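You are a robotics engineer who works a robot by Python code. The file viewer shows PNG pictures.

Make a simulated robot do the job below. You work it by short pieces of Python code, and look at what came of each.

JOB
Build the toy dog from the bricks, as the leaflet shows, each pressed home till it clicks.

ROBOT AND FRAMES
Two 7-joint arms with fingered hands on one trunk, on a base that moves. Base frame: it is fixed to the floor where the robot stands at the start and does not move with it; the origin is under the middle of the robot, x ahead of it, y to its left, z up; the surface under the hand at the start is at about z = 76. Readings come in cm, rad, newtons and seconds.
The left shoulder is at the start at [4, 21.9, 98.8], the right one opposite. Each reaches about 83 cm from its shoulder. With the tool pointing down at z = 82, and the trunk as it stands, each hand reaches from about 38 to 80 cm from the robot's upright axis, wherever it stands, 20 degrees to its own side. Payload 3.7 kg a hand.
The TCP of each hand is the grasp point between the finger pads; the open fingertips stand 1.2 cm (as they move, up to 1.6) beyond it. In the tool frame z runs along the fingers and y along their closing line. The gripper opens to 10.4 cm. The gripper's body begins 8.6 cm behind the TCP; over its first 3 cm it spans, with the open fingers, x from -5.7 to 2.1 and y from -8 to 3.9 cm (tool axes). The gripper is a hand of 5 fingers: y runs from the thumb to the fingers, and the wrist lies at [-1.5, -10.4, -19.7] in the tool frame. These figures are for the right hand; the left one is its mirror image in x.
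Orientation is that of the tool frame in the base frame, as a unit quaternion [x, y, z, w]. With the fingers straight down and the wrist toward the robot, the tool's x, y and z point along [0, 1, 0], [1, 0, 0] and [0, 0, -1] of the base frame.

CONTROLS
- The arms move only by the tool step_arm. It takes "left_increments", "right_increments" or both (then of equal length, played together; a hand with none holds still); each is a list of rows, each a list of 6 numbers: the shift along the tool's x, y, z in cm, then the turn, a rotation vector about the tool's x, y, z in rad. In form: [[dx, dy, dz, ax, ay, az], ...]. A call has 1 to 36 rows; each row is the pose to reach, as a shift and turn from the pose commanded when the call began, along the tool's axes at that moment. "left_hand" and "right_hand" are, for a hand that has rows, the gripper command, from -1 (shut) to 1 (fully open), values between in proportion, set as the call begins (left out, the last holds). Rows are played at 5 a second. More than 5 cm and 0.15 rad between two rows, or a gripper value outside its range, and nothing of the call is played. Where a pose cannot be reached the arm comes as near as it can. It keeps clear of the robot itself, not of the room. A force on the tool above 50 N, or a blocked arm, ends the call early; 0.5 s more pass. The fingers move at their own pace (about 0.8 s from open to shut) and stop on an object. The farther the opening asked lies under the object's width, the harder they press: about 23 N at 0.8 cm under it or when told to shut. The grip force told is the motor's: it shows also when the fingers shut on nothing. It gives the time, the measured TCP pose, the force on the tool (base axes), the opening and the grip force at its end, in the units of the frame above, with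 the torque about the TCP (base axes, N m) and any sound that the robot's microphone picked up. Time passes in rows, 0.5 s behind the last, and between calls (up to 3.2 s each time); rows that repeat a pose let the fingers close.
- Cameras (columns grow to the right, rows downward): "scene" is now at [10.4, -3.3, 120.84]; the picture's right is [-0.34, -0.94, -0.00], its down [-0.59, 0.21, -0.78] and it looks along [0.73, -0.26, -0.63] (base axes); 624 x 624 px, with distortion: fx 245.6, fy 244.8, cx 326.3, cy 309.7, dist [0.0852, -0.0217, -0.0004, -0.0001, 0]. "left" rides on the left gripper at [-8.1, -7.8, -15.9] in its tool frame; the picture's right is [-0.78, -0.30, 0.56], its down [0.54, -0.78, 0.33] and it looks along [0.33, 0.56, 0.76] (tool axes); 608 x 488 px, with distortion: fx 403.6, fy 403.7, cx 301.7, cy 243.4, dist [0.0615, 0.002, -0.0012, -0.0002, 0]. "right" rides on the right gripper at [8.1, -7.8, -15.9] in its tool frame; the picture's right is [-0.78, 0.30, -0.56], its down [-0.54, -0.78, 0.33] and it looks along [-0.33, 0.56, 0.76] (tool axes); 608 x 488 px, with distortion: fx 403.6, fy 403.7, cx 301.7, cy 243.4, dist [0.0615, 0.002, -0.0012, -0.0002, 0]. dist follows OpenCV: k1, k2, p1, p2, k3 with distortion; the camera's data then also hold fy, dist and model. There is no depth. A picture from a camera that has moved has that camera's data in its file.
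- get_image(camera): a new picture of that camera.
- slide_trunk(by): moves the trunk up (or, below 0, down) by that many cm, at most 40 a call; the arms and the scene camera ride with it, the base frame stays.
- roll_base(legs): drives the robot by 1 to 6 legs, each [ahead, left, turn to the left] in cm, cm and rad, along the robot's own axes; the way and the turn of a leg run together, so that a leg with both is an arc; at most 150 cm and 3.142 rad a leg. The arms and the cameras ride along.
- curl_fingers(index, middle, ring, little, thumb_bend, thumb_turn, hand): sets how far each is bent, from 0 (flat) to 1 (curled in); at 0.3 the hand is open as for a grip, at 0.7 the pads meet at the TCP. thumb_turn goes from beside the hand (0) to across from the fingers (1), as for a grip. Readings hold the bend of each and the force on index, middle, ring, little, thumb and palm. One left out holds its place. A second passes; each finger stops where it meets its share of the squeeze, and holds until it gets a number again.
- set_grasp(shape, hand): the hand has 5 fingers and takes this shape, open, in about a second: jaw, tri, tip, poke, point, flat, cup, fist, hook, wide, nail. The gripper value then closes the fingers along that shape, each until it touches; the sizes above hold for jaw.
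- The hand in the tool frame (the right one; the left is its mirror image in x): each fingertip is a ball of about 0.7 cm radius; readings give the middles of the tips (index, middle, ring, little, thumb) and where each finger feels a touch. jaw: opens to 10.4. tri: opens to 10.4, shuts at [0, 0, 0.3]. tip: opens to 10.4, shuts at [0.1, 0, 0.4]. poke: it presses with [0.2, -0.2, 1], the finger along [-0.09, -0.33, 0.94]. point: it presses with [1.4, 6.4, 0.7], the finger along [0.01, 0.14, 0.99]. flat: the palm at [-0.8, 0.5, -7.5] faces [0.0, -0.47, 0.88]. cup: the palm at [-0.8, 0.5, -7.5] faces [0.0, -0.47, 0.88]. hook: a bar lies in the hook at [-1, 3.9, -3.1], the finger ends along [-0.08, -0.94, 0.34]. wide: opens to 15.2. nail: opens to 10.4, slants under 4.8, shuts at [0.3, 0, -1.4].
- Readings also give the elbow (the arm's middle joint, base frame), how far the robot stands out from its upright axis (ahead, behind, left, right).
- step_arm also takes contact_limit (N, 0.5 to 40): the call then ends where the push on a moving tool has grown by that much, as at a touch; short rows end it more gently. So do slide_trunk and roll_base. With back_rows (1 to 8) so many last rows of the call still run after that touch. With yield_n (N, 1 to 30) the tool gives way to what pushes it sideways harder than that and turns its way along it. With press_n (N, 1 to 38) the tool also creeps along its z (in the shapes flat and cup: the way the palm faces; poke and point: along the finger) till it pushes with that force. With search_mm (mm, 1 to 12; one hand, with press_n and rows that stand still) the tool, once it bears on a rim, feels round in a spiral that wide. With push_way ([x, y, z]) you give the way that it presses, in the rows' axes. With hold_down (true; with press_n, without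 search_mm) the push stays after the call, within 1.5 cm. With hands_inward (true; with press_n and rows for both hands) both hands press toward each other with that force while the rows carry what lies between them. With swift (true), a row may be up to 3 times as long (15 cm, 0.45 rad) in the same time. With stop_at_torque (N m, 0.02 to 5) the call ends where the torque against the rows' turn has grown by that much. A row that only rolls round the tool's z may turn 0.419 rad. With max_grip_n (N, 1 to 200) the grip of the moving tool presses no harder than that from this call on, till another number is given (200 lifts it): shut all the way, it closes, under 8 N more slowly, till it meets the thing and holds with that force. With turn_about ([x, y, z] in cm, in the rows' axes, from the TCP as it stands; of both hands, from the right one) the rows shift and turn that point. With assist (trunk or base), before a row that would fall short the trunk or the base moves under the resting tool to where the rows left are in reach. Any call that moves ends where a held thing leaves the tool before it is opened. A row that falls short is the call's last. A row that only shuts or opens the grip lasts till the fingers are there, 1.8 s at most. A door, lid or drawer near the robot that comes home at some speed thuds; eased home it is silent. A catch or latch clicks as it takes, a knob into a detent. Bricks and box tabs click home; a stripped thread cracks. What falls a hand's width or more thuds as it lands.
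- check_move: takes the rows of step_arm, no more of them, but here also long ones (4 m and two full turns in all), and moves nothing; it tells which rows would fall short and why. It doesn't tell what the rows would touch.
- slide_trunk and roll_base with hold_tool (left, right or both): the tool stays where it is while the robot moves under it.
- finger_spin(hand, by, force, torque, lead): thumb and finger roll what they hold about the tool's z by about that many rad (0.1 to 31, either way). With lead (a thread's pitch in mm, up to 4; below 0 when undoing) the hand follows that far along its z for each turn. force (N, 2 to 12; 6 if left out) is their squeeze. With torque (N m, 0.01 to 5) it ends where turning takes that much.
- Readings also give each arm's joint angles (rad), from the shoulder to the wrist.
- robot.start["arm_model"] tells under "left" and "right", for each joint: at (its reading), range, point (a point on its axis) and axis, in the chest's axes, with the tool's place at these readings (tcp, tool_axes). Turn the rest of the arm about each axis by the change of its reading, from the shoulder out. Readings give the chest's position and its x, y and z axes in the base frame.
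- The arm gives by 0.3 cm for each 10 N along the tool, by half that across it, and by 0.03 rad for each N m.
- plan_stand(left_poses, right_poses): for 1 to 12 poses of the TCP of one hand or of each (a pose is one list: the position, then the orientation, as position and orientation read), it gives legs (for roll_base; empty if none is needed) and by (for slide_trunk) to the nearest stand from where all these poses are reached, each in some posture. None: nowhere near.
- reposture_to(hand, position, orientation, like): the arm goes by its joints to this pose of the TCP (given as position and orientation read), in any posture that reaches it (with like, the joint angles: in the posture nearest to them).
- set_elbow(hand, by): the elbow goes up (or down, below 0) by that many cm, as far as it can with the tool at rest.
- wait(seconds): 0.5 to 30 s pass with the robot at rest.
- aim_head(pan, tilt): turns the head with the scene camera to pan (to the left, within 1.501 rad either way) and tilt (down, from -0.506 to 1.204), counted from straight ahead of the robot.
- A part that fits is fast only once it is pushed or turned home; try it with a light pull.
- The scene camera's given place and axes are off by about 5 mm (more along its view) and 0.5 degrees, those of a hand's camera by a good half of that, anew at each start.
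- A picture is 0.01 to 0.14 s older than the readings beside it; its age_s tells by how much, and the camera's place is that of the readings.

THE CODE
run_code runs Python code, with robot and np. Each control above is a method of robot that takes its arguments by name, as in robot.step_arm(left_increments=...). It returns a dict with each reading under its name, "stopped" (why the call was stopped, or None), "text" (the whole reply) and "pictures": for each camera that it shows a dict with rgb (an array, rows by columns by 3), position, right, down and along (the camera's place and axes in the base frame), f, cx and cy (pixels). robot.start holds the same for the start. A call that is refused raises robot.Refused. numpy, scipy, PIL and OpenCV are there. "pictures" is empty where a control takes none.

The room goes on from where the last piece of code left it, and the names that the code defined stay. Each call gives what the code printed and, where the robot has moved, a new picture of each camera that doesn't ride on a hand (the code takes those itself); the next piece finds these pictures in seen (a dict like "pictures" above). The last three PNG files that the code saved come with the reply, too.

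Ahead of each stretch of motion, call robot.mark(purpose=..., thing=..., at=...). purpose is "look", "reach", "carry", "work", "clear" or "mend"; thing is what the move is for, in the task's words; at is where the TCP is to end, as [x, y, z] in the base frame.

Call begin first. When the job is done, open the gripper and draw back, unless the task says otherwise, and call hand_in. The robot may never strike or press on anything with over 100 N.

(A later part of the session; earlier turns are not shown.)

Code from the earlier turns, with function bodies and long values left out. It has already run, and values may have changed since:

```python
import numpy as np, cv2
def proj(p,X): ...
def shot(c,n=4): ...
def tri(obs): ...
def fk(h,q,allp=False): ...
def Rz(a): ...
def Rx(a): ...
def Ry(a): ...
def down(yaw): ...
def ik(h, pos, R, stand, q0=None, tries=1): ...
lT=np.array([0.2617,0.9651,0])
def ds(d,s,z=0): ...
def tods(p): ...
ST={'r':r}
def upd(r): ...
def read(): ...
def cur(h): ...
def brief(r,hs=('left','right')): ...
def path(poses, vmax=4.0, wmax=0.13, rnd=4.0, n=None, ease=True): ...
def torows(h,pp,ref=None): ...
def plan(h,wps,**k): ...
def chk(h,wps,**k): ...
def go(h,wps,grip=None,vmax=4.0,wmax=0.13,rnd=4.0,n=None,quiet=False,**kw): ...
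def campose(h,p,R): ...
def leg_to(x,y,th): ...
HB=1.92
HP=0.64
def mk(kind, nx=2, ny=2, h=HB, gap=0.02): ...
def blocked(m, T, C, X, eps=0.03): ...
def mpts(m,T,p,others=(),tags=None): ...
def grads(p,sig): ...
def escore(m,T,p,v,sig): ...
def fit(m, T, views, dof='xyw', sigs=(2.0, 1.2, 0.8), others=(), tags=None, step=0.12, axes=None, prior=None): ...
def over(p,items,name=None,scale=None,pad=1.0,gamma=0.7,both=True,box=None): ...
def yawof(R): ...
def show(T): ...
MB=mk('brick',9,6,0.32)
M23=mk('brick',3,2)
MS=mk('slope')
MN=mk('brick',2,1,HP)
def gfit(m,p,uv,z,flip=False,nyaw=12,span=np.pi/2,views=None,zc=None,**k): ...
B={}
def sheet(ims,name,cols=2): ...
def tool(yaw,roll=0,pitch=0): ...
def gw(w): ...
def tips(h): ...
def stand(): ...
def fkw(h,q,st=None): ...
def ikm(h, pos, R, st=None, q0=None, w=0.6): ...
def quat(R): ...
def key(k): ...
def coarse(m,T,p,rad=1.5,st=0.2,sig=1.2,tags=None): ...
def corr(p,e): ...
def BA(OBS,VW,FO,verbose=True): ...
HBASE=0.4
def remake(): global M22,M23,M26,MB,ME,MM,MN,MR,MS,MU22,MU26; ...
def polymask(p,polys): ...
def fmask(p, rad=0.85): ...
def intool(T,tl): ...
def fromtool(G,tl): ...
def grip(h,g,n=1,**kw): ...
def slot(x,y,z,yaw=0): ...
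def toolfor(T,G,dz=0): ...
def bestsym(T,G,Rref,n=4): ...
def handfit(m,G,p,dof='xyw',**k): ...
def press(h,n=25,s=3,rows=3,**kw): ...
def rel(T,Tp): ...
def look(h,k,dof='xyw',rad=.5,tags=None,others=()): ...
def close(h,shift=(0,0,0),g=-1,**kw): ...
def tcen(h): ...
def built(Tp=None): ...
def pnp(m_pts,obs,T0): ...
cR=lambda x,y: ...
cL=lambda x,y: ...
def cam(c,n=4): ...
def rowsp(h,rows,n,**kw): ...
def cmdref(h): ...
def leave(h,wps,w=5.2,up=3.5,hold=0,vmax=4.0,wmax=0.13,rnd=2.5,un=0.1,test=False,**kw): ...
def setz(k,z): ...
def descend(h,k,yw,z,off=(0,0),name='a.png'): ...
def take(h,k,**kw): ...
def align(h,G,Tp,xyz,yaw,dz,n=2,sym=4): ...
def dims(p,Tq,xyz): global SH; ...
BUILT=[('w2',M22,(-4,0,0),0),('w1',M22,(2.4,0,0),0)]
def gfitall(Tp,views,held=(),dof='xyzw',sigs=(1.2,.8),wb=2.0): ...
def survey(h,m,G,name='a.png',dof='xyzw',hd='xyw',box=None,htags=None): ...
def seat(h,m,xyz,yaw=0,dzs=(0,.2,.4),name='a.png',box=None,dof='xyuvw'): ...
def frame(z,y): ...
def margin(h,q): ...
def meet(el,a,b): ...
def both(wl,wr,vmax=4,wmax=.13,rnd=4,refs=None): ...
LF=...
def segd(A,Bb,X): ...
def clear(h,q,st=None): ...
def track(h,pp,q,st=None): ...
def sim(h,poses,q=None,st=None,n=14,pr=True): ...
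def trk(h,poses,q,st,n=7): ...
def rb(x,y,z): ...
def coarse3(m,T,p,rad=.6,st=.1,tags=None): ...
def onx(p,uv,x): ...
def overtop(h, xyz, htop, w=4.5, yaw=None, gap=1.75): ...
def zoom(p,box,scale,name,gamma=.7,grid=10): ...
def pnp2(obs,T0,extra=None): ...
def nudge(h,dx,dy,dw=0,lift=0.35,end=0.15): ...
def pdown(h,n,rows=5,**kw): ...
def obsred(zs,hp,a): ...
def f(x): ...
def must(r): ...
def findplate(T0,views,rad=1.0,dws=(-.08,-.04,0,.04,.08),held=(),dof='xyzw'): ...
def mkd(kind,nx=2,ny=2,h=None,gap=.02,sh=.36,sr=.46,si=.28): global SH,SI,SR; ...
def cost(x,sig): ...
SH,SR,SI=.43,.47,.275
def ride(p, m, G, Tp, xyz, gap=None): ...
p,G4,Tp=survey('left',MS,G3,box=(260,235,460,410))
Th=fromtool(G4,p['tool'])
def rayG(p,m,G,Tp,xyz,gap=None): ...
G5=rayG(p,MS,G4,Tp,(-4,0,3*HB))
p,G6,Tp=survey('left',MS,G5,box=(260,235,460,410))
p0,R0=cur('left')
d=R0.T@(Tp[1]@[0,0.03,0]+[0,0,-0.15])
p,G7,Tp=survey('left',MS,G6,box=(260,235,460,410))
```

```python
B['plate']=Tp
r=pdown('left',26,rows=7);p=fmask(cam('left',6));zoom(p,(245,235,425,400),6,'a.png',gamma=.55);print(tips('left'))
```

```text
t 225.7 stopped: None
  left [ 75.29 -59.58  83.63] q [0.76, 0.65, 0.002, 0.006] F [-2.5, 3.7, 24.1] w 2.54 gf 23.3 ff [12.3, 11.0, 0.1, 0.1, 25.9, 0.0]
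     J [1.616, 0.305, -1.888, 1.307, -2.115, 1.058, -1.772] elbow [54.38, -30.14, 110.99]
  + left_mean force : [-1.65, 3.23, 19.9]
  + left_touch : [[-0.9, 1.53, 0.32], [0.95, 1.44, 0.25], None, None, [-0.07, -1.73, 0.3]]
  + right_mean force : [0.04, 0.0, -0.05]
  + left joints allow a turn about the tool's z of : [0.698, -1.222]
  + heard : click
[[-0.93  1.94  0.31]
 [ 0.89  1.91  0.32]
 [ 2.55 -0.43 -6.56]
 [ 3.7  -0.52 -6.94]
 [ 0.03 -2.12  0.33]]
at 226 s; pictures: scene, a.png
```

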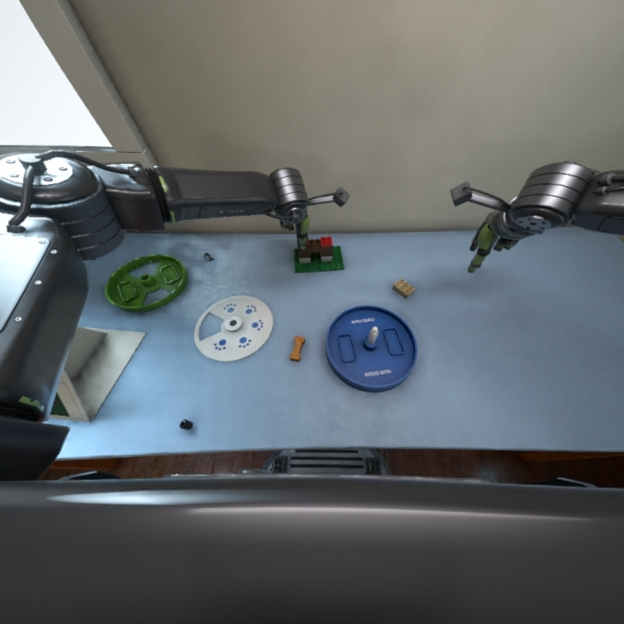

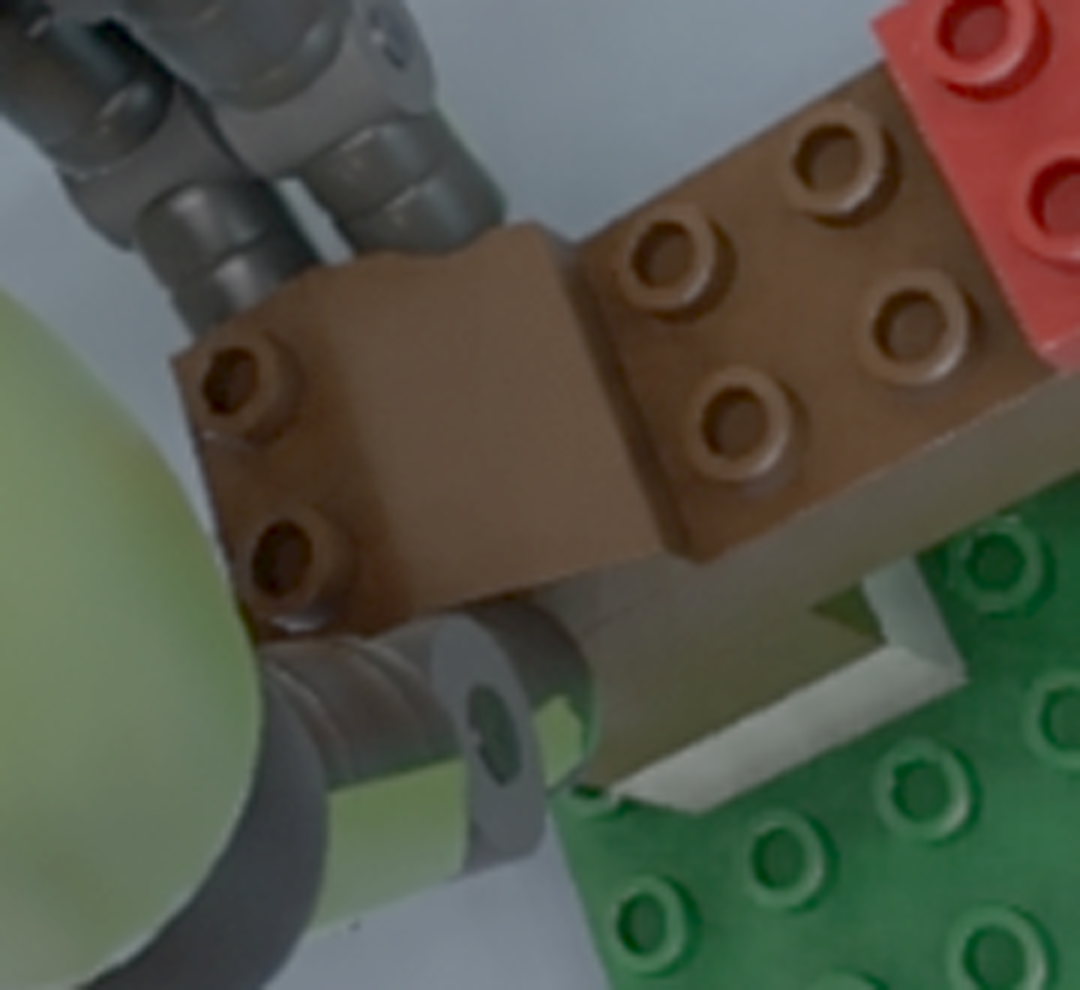

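```python
BUILT.append(('s1',MS,(-4,0,3*HB),0))
ps=cam('scene',8)
Tt,s_=fit(M23,B['tan'],[ps],'xyw',sigs=(1.2,.8));print(show(Tt),s_)
Tn,s_=fit(MN,B['nose'],[ps],'xyw',sigs=(1.2,.8));print(show(Tn),s_,show(B['nose']))
sheet([over(ps,[(M23,Tt)],scale=10,box=(385,272,425,304)),over(ps,[(MN,Tn)],scale=10,box=(188,241,228,273))],'a.png',cols=1)
pl,Rl=cur('left');pr_,Rr=cur('right');PN=np.r_[B['nose'][0][:2],75.6]
wl=[(pl+[0,0,3.5],down(-.16)),(np.array([79,-46,87.5]),down(.15)),(PN+[0,0,6],down(.44)),(PN,down(.44))]
for dz in (0,4,-4):
    st=stand();st[3]+=dz;sim('left',[(pl,Rl)]+wl,st=st,n=20)
Rt=down(-1.146);ct=np.r_[B['tan'][0][:2],77.45]+Rt@[.8,0,0]
q=sim('right',[(pr_,Rr),(ct+[0,0,5],Rt),(ct,Rt)])
pd=slot(2.4,0,3*HB+HP)[0]+[0,0,1.4]
q=sim('right',[(ct,Rt),(ct+[0,0,8],Rt),(pd+[0,0,3],down(-.175)),(pd,down(-.175))],q=q)
chk('left',wl)
```

```text
[ 56.66 -82.5   76.17] yaw 0.453 tilt [0. 0.] 0.2030328887027717
[ 82.95 -32.83  76.17] yaw -2.622 tilt [0. 0.] 0.24696105344172886 [ 84.29 -32.39  76.17] yaw -2.700 tilt [0. 0.]
left err 0.00 margin 0.60 clear leaflet/table/peg [-1.53  0.1  25.36] q [ 1.48  0.64 -1.97  1.1  -2.15  0.99 -1.62] elbow [ 56.01  -4.78 107.22]
left err 0.00 margin 0.59 clear leaflet/table/peg [ 0.35  0.1  25.36] q [ 1.4   0.59 -1.97  1.01 -2.17  0.92 -1.59] elbow [ 56.42  -6.02 108.92]
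left err 0.00 margin 0.61 clear leaflet/table/peg [-2.98  0.1  25.36] q [ 1.56  0.67 -1.95  1.17 -2.12  1.06 -1.65] elbow [ 55.56  -3.85 105.28]
right err 0.00 margin 0.43 clear leaflet/table/peg [52.26  1.95  9.59] q [ 1.63  0.51 -2.1   1.71  0.99 -1.43  2.24] elbow [ 57.35 -80.07 111.25]
right err 0.00 margin 0.49 clear leaflet/table/peg [39.86  4.87 11.31] q [ 1.64  0.14 -1.92  1.15  1.17 -0.93  1.15] elbow [ 60.61 -68.65 111.85]
12 rows: every row is in reach
left fingertips at the last pose, as now bent (base frame): [[86.4, -32.4, 73.6], [85.6, -30.7, 73.7], [82.9, -30.3, 80.6], [82.3, -29.2, 81.0], [82.4, -33.2, 73.7]]
at 226 s; pictures: scene, a.png
```

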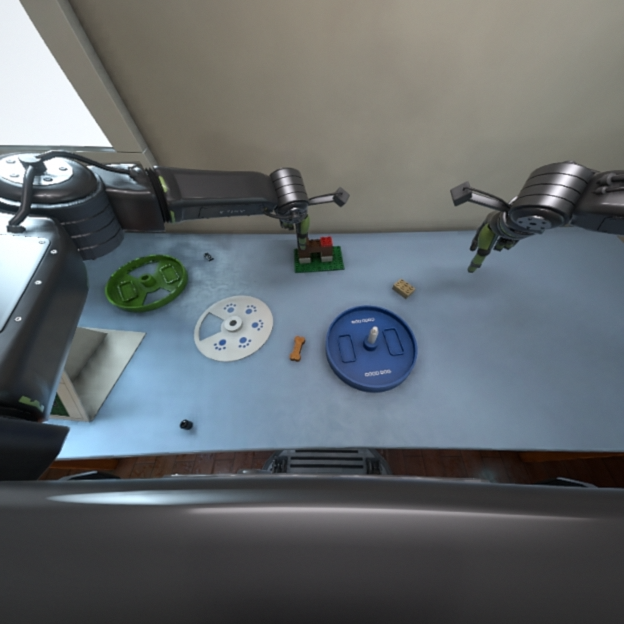

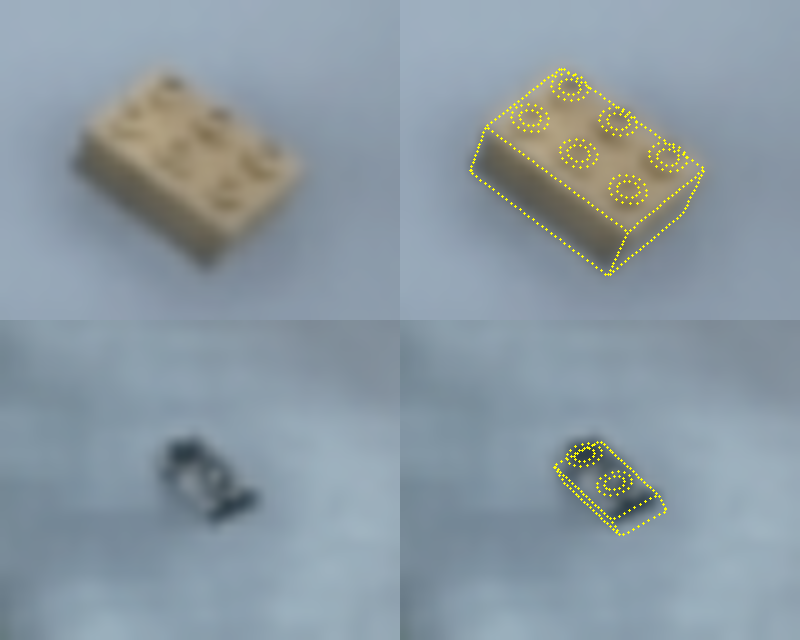

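```python
print(LF.shape,tods(LF[0]),tods(LF[-1]))
PN=np.array([83.6,-32.6,75.5]);wl=[(pl+[0,0,3.5],down(-.16)),(np.array([79,-46,87.5]),down(.15)),(PN+[0,0,6],down(.47)),(PN,down(.47))]
s0=stand()
for dz,dsx,dth in[(8,0,0),(12,0,0),(0,-6,0),(0,-10,0),(5,-6,0),(5,-10,0),(0,0,-.15),(0,0,.15),(5,0,.3)]:
    c_=np.array([s0[0],s0[1],0])+lT*dsx;st=[c_[0],c_[1],s0[2]+dth,s0[3]+dz];print(dz,dsx,dth,end=' ');sim('left',[(pl,Rl)]+wl,st=st,n=20)
```

```text
(660, 3) [ 63.11  41.43 103.77] [ 58.02  -1.08 103.72]
8 0 0 left err 0.00 margin 0.59 clear leaflet/table/peg [ 2.43  0.   25.35] q [ 1.32  0.54 -1.98  0.93 -2.21  0.88 -1.53] elbow [ 56.66  -7.53 110.46]
12 0 0 left err 0.00 margin 0.59 clear leaflet/table/peg [ 4.77  0.   25.35] q [ 1.22  0.46 -1.97  0.76 -2.21  0.8  -1.55] elbow [ 56.75  -9.76 111.56]
0 -6 0 left err 0.00 margin 0.60 clear leaflet/table/peg [ 2.05  0.   25.35] q [ 1.48  0.72 -1.97  1.06 -2.12  0.93 -1.7 ] elbow [ 54.53  -8.68 107.19]
0 -10 0 left err 0.00 margin 0.60 clear leaflet/table/peg [ 4.95  0.   25.35] q [ 1.46  0.75 -1.96  0.98 -2.07  0.86 -1.81] elbow [ 53.81 -11.8  106.96]
5 -6 0 left err 0.00 margin 0.59 clear leaflet/table/peg [ 4.17  0.   25.35] q [ 1.37  0.65 -1.97  0.94 -2.14  0.84 -1.67] elbow [ 55.22 -10.34 109.3 ]
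5 -10 0 left err 0.00 margin 0.60 clear leaflet/table/peg [ 6.88  0.   25.35] q [ 1.35  0.68 -1.96  0.85 -2.07  0.77 -1.79] elbow [ 54.62 -13.59 109.01]
0 0 -0.15 left err 0.00 margin 0.55 clear leaflet/table/peg [-1.95  0.   25.35] q [ 1.52  0.89 -2.01  1.32 -2.22  1.05 -1.47] elbow [ 57.42  -2.92 108.39]
0 0 0.15 left err 0.00 margin 0.47 clear leaflet/table/peg [ 0.79  0.   25.35] q [ 1.45  0.38 -1.93  0.89 -2.11  0.99 -1.7 ] elbow [ 54.27  -7.56 105.85]
5 0 0.3 left err 0.26 margin 0.10 clear leaflet/table/peg [ 6.6   0.05 25.35] q [ 1.25 -0.11 -1.83  0.13 -1.98  0.78 -2.12] elbow [ 52.55 -18.44 104.88]
at 226 s; pictures: none, as the robot has not moved
```

```python
for cz in(119,122):
    st=stand();st[3]=cz;print(cz)
    ql=sim('left',[(pl,Rl)]+wl,st=st,n=20)
    pn=slot(4.8,0,4*HB+HP)[0]+[0,0,-.4]
    sim('left',[(PN,down(.47)),(PN+[0,0,10],down(.3)),(pn+[0,0,4],down(-.175)),(pn,down(-.175))],q=ql,st=st,n=20)
    q=sim('right',[(pr_,Rr),(ct+[0,0,5],Rt),(ct,Rt)],st=st)
    q=sim('right',[(ct,Rt),(ct+[0,0,8],Rt),(pd+[0,0,3],down(-.175)),(pd,down(-.175))],q=q,st=st)
```

```text
119
left err 0.00 margin 0.59 clear leaflet/table/peg [ 2.8   0.   25.35] q [ 1.3   0.53 -1.98  0.9  -2.21  0.87 -1.53] elbow [ 56.69  -7.86 110.67]
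left err 0.00 margin 0.37 clear leaflet/table/peg [ 3.31  2.56 22.15] q [ 1.43 -0.03 -1.91  0.89 -2.15  0.97 -1.79] elbow [ 60.64 -25.05 113.87]
right err 0.00 margin 0.39 clear leaflet/table/peg [52.26  1.95  9.59] q [ 1.42  0.46 -2.1   1.55  0.84 -1.35  2.28] elbow [ 57.61 -78.47 113.75]
right err 0.00 margin 0.49 clear leaflet/table/peg [39.86  4.87 11.31] q [ 1.48  0.09 -1.98  1.02  1.06 -0.81  1.2 ] elbow [ 60.53 -66.98 115.35]
122
left err 0.00 margin 0.59 clear leaflet/table/peg [ 4.57  0.   25.35] q [ 1.23  0.47 -1.97  0.78 -2.21  0.8  -1.55] elbow [ 56.76  -9.55 111.49]
left err 0.00 margin 0.34 clear leaflet/table/peg [ 4.83  2.56 22.15] q [ 1.36 -0.06 -1.92  0.82 -2.18  0.93 -1.8 ] elbow [ 60.14 -26.   114.9 ]
right err 0.00 margin 0.38 clear leaflet/table/peg [52.26  1.95  9.59] q [ 1.34  0.43 -2.09  1.47  0.8  -1.31  2.28] elbow [ 57.44 -77.73 114.55]
right err 0.00 margin 0.46 clear leaflet/table/peg [39.86  4.87 11.31] q [ 1.41  0.06 -2.    0.95  1.03 -0.76  1.21] elbow [ 60.25 -66.1  116.38]
at 226 s; pictures: none, as the robot has not moved
```

```python
p0,R0=cur('left');robot.mark(purpose='clear',thing='tail slope',at=list(p0+[0,0,12]))
pp=[(p0+[0,0,.1],R0),(p0+[0,0,.15],R0),(p0+[0,0,.6],R0),(p0+[0,0,1.2],R0)]
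r=upd(robot.step_arm(left_increments=torows('left',pp,cmdref('left')),left_hand=gw(5.2)));brief(r,['left']);must(r)
assert r['left_gripper_width']>4.6
r=upd(robot.slide_trunk(by=11.3,hold_tool='right'));brief(r);must(r);print(stand())
ps=cam('scene',6);p=fmask(cam('left',6));T=findplate(B['plate'],[p],rad=.6,dws=(0,));print(show(T));over(p,[(MB,T)]+built(T),'a.png',scale=4,box=(290,250,520,450))
```

```text
t 227.0 stopped: None
  left [ 75.09 -59.52  84.73] q [0.761, 0.649, -0.001, -0.002] F [0.7, 0.0, 0.2] w 5.2 gf 0.1 ff [0.0, 0.0, 0.1, 0.0, 0.0, 0.0]
     J [1.644, 0.316, -1.88, 1.333, -2.086, 1.086, -1.789] elbow [54.81, -29.84, 112.24]
  + left joints allow a turn about the tool's z of : [0.698, -1.222]
t 229.3 stopped: None
  left [ 75.23 -59.52  95.9 ] q [0.761, 0.649, -0.001, -0.002] F [0.1, -0.2, -0.6] w 5.16 gf 0.1 ff [0.0, 0.1, 0.1, 0.1, 0.1, 0.0]
     J [1.648, 0.319, -1.881, 1.337, -2.082, 1.086, -1.787] elbow [54.6, -29.67, 123.3]
  right [ 53.1  -94.49  88.55] q [0.915, 0.402, -0.013, -0.001] F [-0.8, -0.1, 0.2] w 5.28 gf 0.1 ff [0.1, 0.0, 0.1, 0.0, 0.1, 0.0]
     J [1.723, 0.965, -2.208, 1.854, 0.77, -1.051, 1.712] elbow [22.45, -100.68, 123.24]
[13.31, -49.21, -0.275, 121.41]
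[ 74.41 -63.74  76.1 ] yaw -1.744 tilt [0. 0.]
a.png box 290 250 520 450 scale 4
at 229 s; pictures: scene, a.png
```

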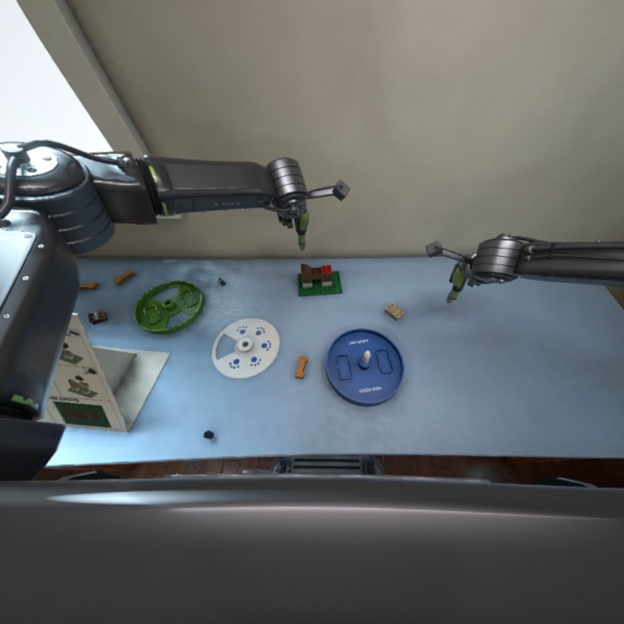

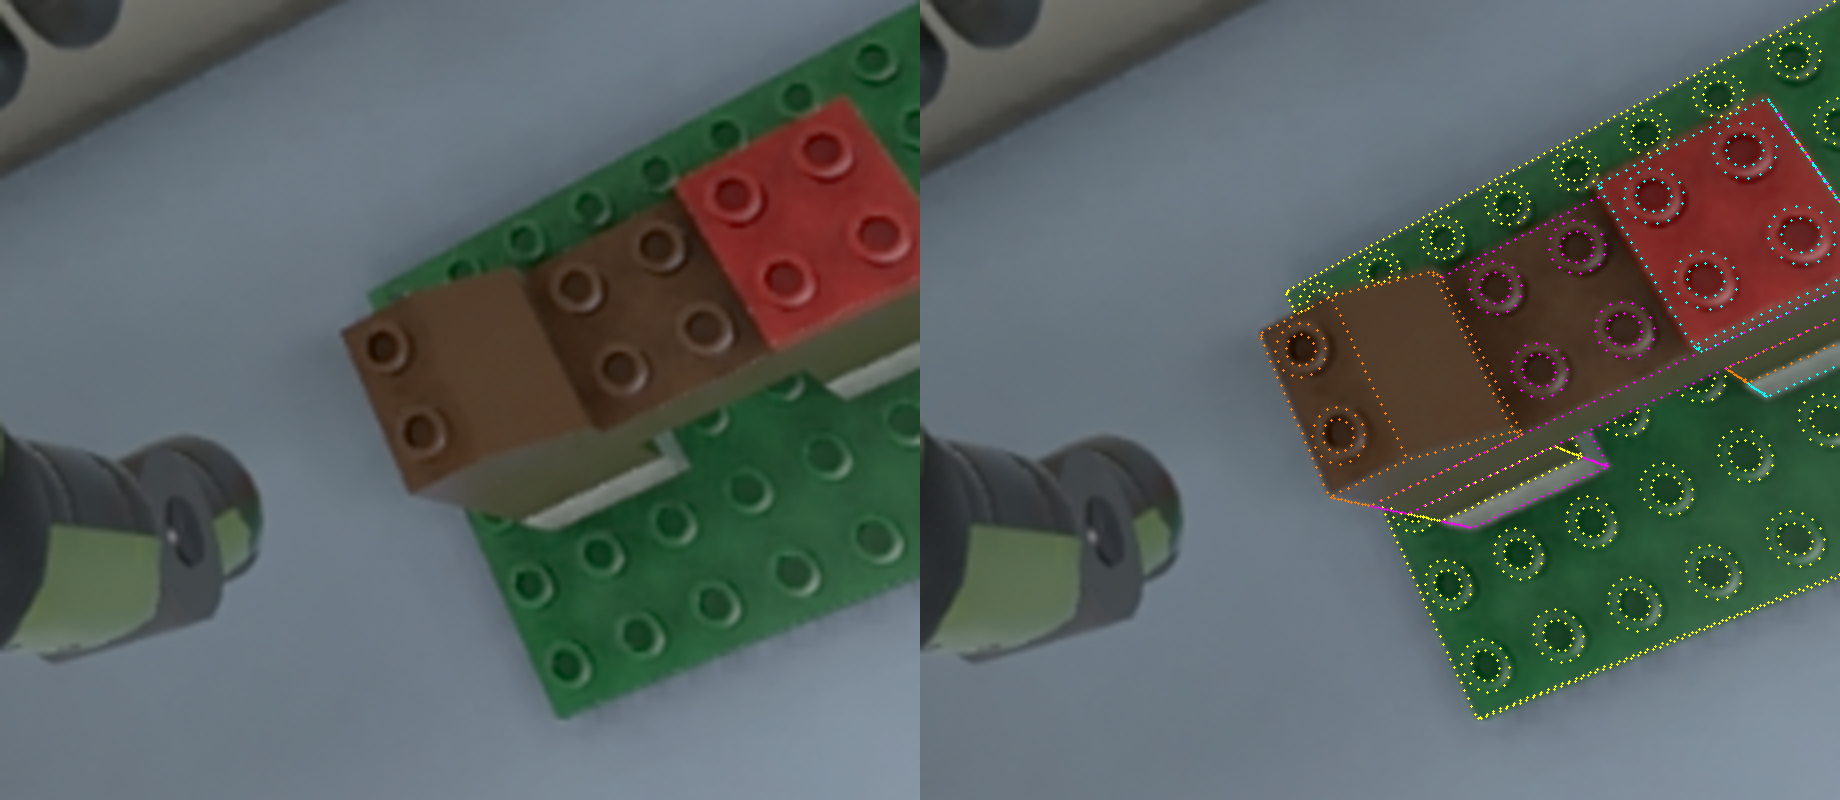

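```python
B['plate']=T
Tt,s_=fit(M23,B['tan'],[ps],'xyw',sigs=(1.2,.8));print(show(Tt),s_)
ct=np.r_[(B['tan'][0][:2]+Tt[0][:2])/2,77.45];Rt=down(.44-np.pi/2);ct=ct+Rt@[.8,0,0]
robot.mark(purpose='reach',thing='tan 2x3 brick and black nose plate',at=list(ct))
r=must(upd(robot.set_grasp(shape='nail',hand='left')))
wl=[(np.array([81.5,-40,88]),down(.3)),(PN+[0,0,5.0],down(.47))];wr=[(ct+[0,-2,7],Rt),(ct+[0,0,4.0],Rt)]
sim('left',[cur('left')]+wl+[(PN,down(.47))]);a_=both(wl,wr);ck=robot.check_move(**a_);print(ck['text'])
if 'every row' in ck['text']:
    r=upd(robot.step_arm(**a_,left_hand=gw(4.3)));brief(r);must(r);print('clear',clear('left',np.array(r['left_joint angles'])))
    p,T=look('right','tan',rad=.6);B['tan']=T;i1=over(p,[(M23,T)],scale=4,pad=1.2)
    pn_=fmask(cam('left',6));Tn,s_=gfit(MN,pn_,proj(pn_,np.r_[PN[:2],76.5])[0],76.1,nyaw=12,span=np.pi);print(show(Tn),s_);i2=over(pn_,[(MN,Tn)],scale=4,box=(240,230,440,400));sheet([i1,i2],'a.png',cols=1)
```

```text
[ 56.68 -82.49  76.17] yaw 0.471 tilt [0. 0.] 0.19996209093520512
left err 0.00 margin 0.58 clear leaflet/table/peg [ 4.04  0.   32.6 ] q [ 1.25  0.5  -1.99  0.84 -2.22  0.82 -1.51] elbow [ 57.09  -8.7  111.65]
every row is in reach
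left fingertips at the last pose, as now bent (base frame): [[88.8, -30.1, 80.0], [82.9, -32.1, 84.8], [81.9, -30.8, 85.8], [81.3, -29.8, 86.5], [78.4, -35.4, 80.1]]
right fingertips at the last pose, as now bent (base frame): [[59.6, -84.8, 81.2], [58.1, -85.6, 81.2], [54.8, -82.6, 87.1], [53.7, -82.9, 87.8], [55.8, -79.0, 81.3]]
t 233.4 stopped: None
  left [ 83.91 -32.97  80.52] q [0.525, 0.851, -0.002, 0.002] F [0.2, -0.5, 0.2] w 4.32 gf 0.1 ff [0.1, 0.0, 0.1, 0.0, 0.1, 0.1]
     J [1.354, 0.578, -1.963, 1.0, -2.218, 0.913, -1.524] elbow [52.67, -20.98, 115.05]
  right [ 57.33 -82.23  81.56] q [0.976, 0.217, -0.001, 0.0] F [-0.3, 0.2, -0.1] w 5.28 gf 0.1 ff [0.0, 0.1, 0.0, 0.1, 0.0, 0.0]
     J [1.405, 0.503, -2.014, 1.609, 0.806, -1.419, 2.241] elbow [34.02, -92.21, 115.92]
  + left joints allow a turn about the tool's z of : [0.698, -0.698]
  + right joints allow a turn about the tool's z of : [1.571, -1.571]
clear [ 5.43  5.3  41.32]
tan [ 56.88 -82.77  76.17] yaw 0.458 tilt [0. 0.] score 0.188 moved [ 0.23 -0.32  0.  ] in tool [-0.63  0.31  5.39]
[ 83.69 -32.68  76.1 ] yaw 0.506 tilt [0. 0.] 0.23103455152638447
at 233 s; pictures: scene, a.png
```

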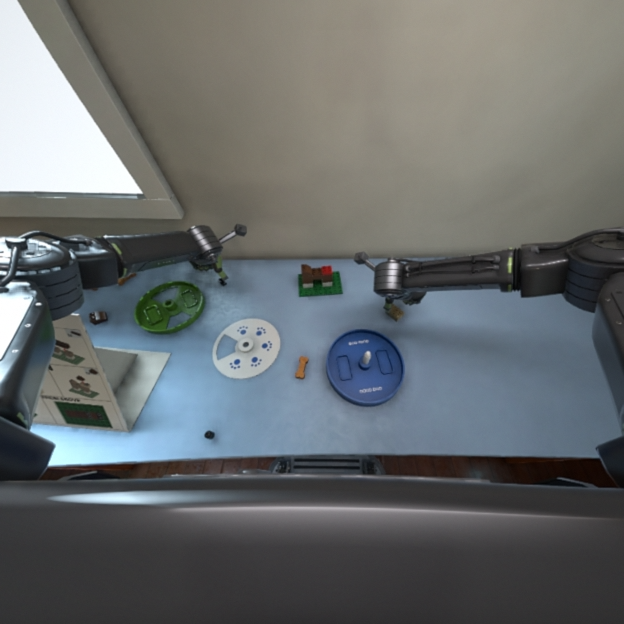

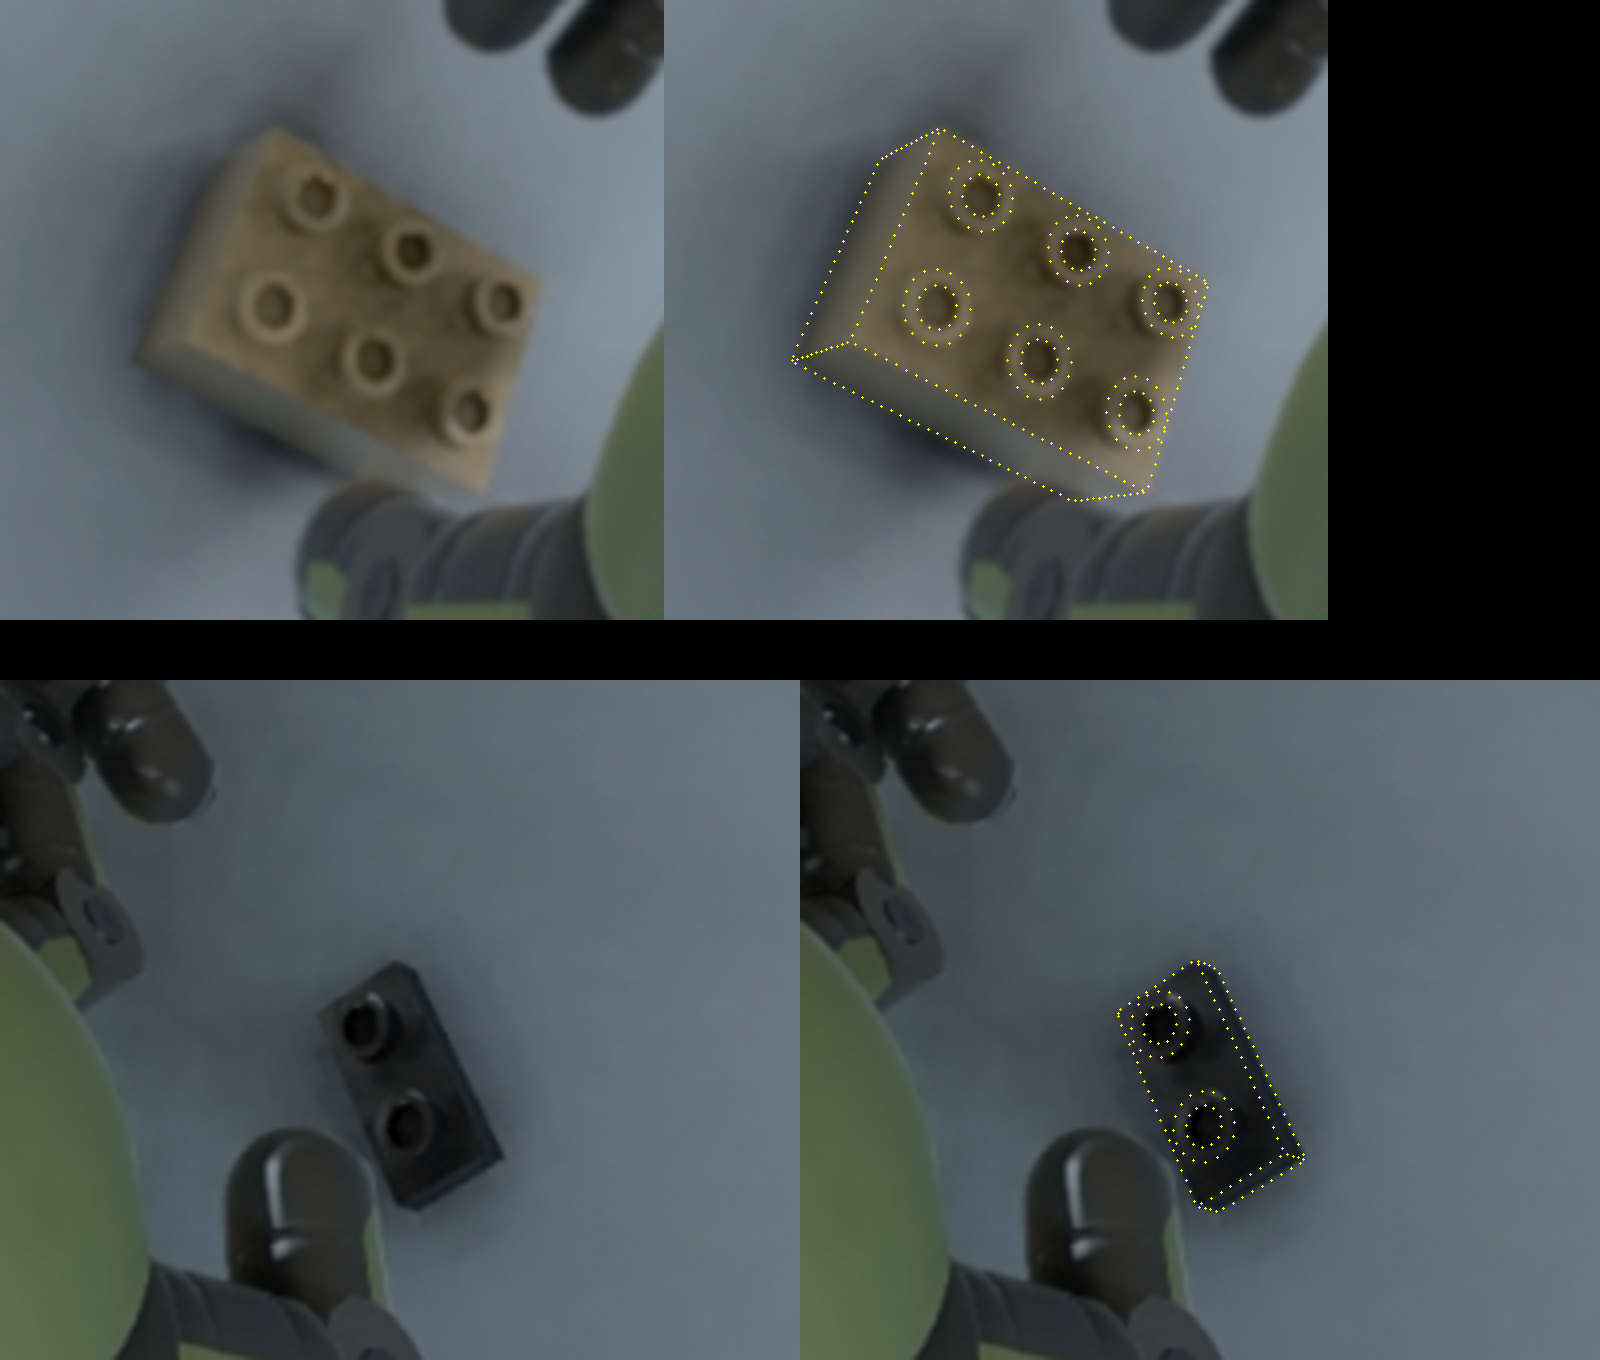

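```python
B['nose']=Tn;print(tips('left'))
Rt=down(yawof(B['tan'][1])-np.pi/2);ct=np.r_[B['tan'][0][:2],77.5]+Rt@[.8,.08,0]
Rn=down(yawof(Tn[1]));tl=tips('left');yc=(tl[0][1]+tl[4][1])/2;cn=np.r_[Tn[0][:2],75.85]-Rn@[-.1,yc,0]
a_=both([(cn+[0,0,2.3],Rn),(cn,Rn)],[(ct+[0,0,2.2],Rt),(ct,Rt)],vmax=1.7,rnd=1.0);ck=robot.check_move(**a_);print(ck['text'])
if 'every row' in ck['text']:
    r=upd(robot.step_arm(**a_));brief(r);must(r);print('clear',clear('left',np.array(r['left_joint angles'])))
    p,T=look('right','tan',rad=.3);B['tan']=T;i1=over(p,[(M23,T)],scale=4,box=(180,220,400,400))
    pn_,Tn=look('left','nose',rad=.3);B['nose']=Tn;i2=over(pn_,[(MN,Tn)],scale=4,box=(220,220,440,400));sheet([i1,i2],'a.png',cols=1);print(show(intool(Tn,cur('left'))),tips('left'))
```

```text
[[-0.09  2.86 -1.34]
 [ 0.84 -0.38 -4.69]
 [ 2.54 -0.7  -5.6 ]
 [ 3.65 -0.82 -6.18]
 [-0.11 -2.86 -1.52]]
every row is in reach
left fingertips at the last pose, as now bent (base frame): [[86.0, -31.0, 77.0], [82.6, -31.7, 80.3], [81.5, -30.5, 81.2], [80.9, -29.6, 81.8], [80.9, -33.8, 77.1]]
right fingertips at the last pose, as now bent (base frame): [[59.9, -85.0, 77.2], [58.4, -85.8, 77.1], [55.1, -82.9, 83.0], [54.1, -83.3, 83.7], [56.1, -79.3, 77.2]]
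t 235.4 stopped: None
  left [ 83.54 -32.41  75.87] q [0.505, 0.863, -0.001, -0.003] F [0.8, -1.0, 0.1] w 4.32 gf 0.1 ff [0.0, 0.0, 0.0, 0.0, 0.1, 0.0]
     J [1.251, 0.499, -1.963, 0.836, -2.217, 0.855, -1.499] elbow [52.56, -23.68, 111.97]
  right [ 57.64 -82.3   77.64] q [0.974, 0.228, 0.001, 0.003] F [0.1, 0.2, 0.0] w 5.28 gf 0.1 ff [0.0, 0.0, 0.0, 0.0, 0.0, 0.1]
     J [1.333, 0.461, -2.047, 1.506, 0.75, -1.335, 2.248] elbow [34.23, -90.78, 114.03]
  + left joints allow a turn about the tool's z of : [0.698, -0.524]
  + right joints allow a turn about the tool's z of : [1.571, -2.967]
clear [ 4.06  0.6  40.1 ]
tan [ 56.8  -82.72  76.17] yaw 0.457 tilt [0. 0.] score 0.187 moved [-0.08  0.06  0.  ] in tool [-0.94 -0.01  1.47]
nose [ 83.73 -32.68  76.1 ] yaw 0.514 tilt [0. 0.] score 0.229 moved [0.04 0.   0.  ] in tool [-0.32  0.03 -0.23]
[-0.32  0.03 -0.23] yaw 1.568 tilt [ 0.   -0.01] [[-0.09  2.86 -1.34]
 [ 0.84 -0.38 -4.69]
 [ 2.54 -0.7  -5.6 ]
 [ 3.65 -0.82 -6.18]
 [-0.11 -2.86 -1.52]]
at 235 s; pictures: scene, a.png
```

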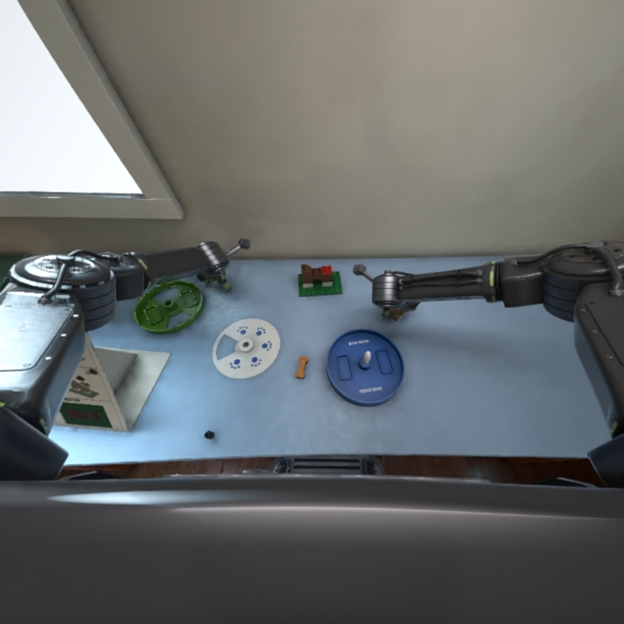

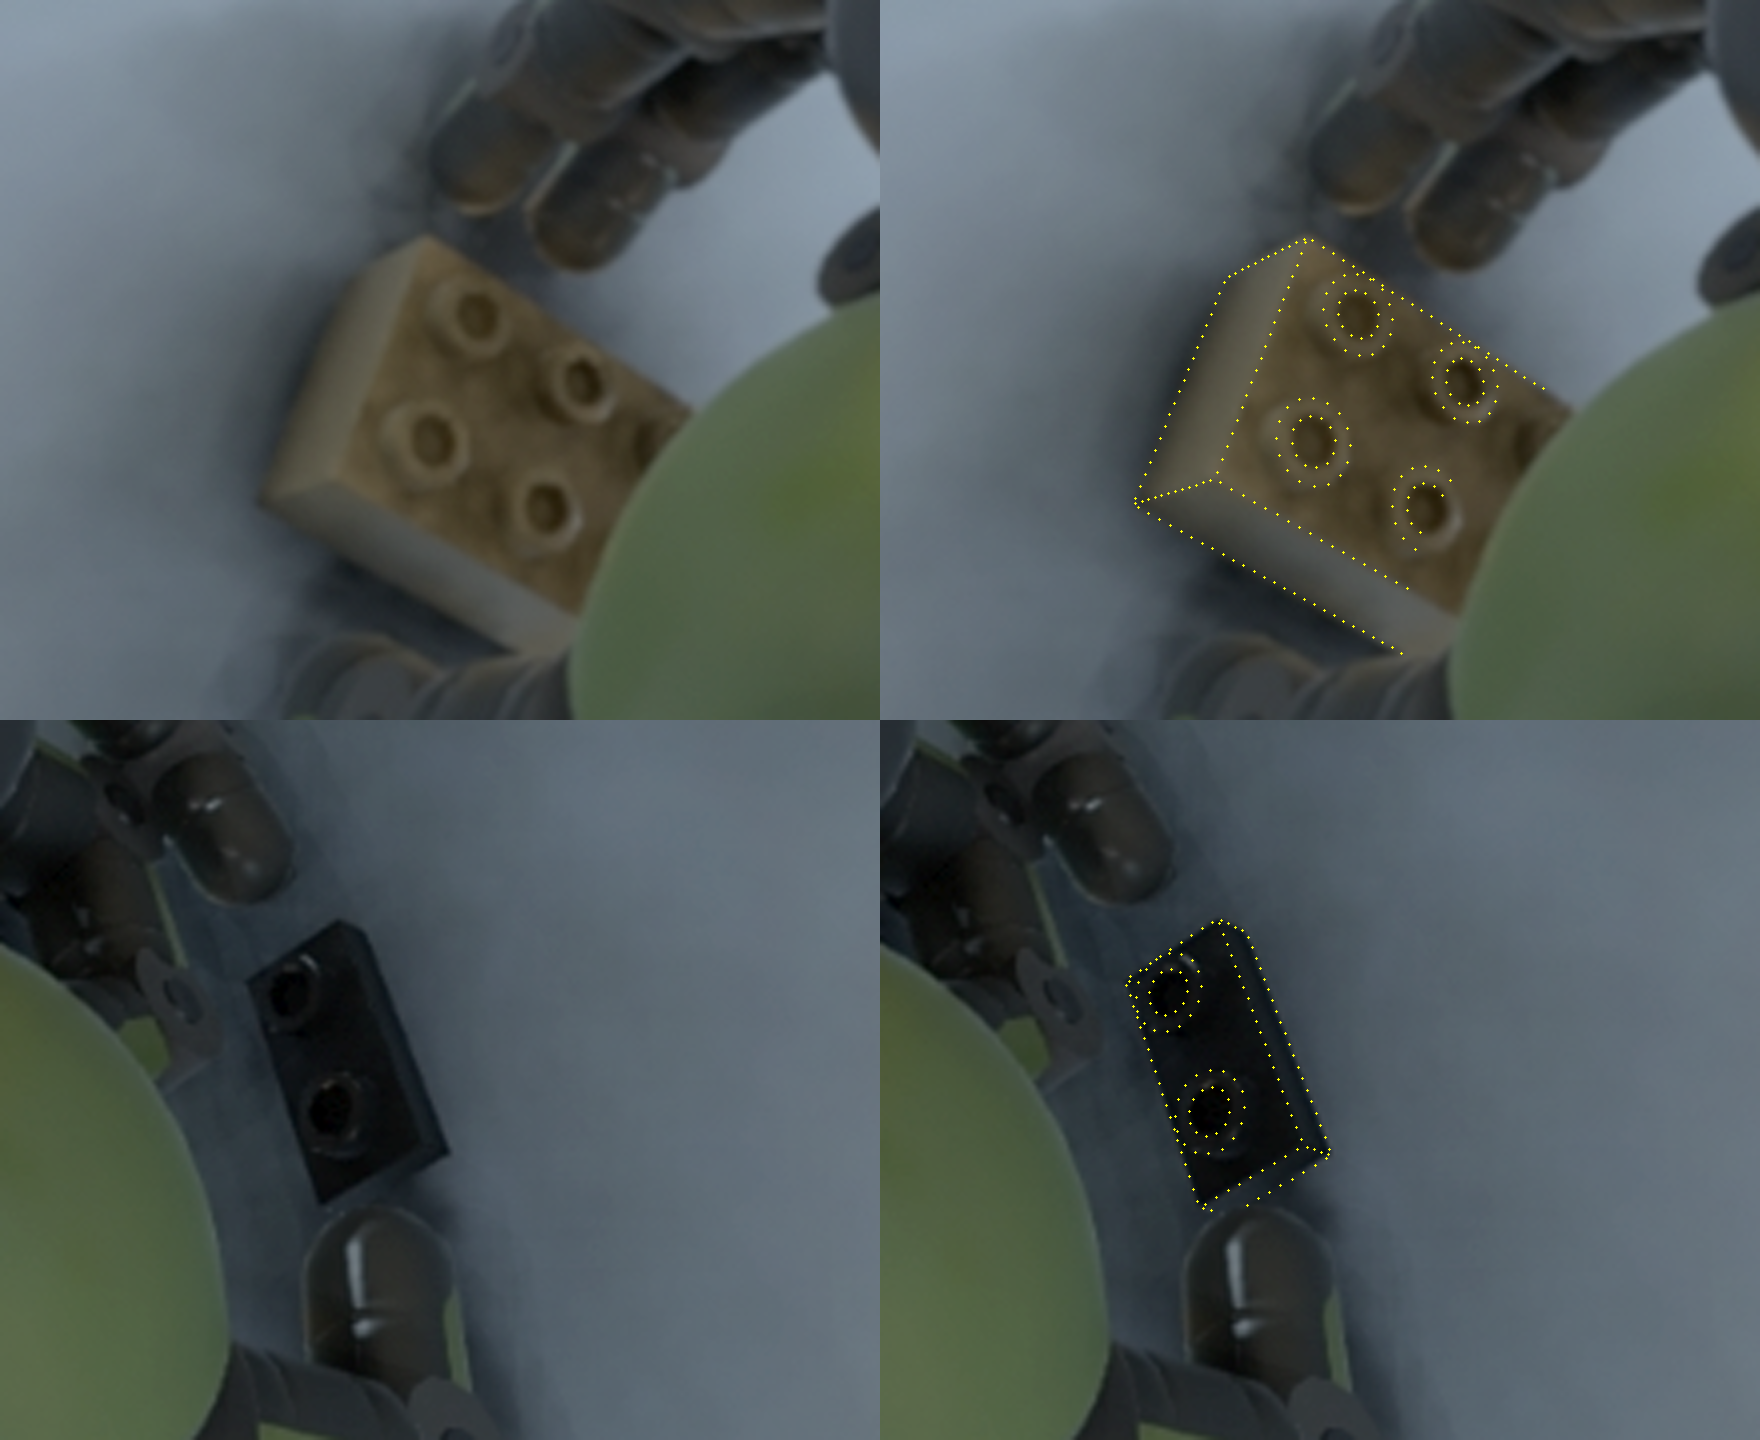

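```python
Gt=take('right','tan');must(ST['r'])
robot.mark(purpose='reach',thing='black nose plate',at=[83.64,-32.6,75.35])
r=must(rowsp('left',[[-.2,0,.15,0,0,0],[-.2,0,.3,0,0,0]]+[[-.2,0,.35,0,0,0]]*3,3));print(tips('left'))
pn_,Tn=look('left','nose',rad=.3);B['nose']=Tn;over(pn_,[(MN,Tn)],'a.png',scale=5,box=(250,230,420,390))
```

```text
t 236.9 stopped: None
  right [ 57.65 -82.29  77.65] q [0.974, 0.228, 0.001, 0.003] F [0.1, 0.7, 0.5] w 2.54 gf 23.3 ff [7.5, 7.8, 0.0, 0.0, 15.4, 0.1]
     J [1.333, 0.461, -2.047, 1.506, 0.75, -1.335, 2.248] elbow [34.23, -90.78, 114.03]
  + left_mean force : [-0.13, 0.04, -0.04]
  + right_mean force : [0.16, -0.01, 0.2]
  + right_touch : [[0.83, 1.35, 0.36], [-0.9, 1.35, 0.4], None, None, [0.07, -1.75, 0.32]]
  + right joints allow a turn about the tool's z of : [1.571, -2.967]
G [-0.98 -0.11  1.48] yaw 0.001 touch centre -0.20
t 238.4 stopped: None
  left [ 83.75 -32.55  75.39] q [0.505, 0.863, 0.0, -0.002] F [-0.5, 0.0, 3.8] w 4.25 gf 0.1 ff [4.3, 0.2, 0.0, 0.0, 0.1, 0.1]
     J [1.236, 0.478, -1.962, 0.798, -2.213, 0.841, -1.508] elbow [52.21, -23.93, 111.6]
  + left_mean force : [-0.92, 0.6, 3.4]
  + left_touch : [[-0.49, 2.38, -0.67], None, None, None, None]
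  + right_mean force : [-0.22, -0.59, -0.2]
  + right_touch : [[0.84, 1.37, 0.39], [-0.92, 1.44, 0.36], None, None, [0.03, -1.84, 0.32]]
  + left joints allow a turn about the tool's z of : [0.698, -0.349]
[[-0.11  2.86 -1.42]
 [ 0.84 -0.38 -4.69]
 [ 2.54 -0.7  -5.6 ]
 [ 3.65 -0.82 -6.18]
 [-0.11 -2.86 -1.52]]
nose [ 83.79 -32.69  76.1 ] yaw 0.511 tilt [0. 0.] score 0.215 moved [ 0.06 -0.01  0.  ] in tool [-0.13 -0.03 -0.71]
a.png box 250 230 420 390 scale 5
at 238 s; pictures: scene, a.png
```

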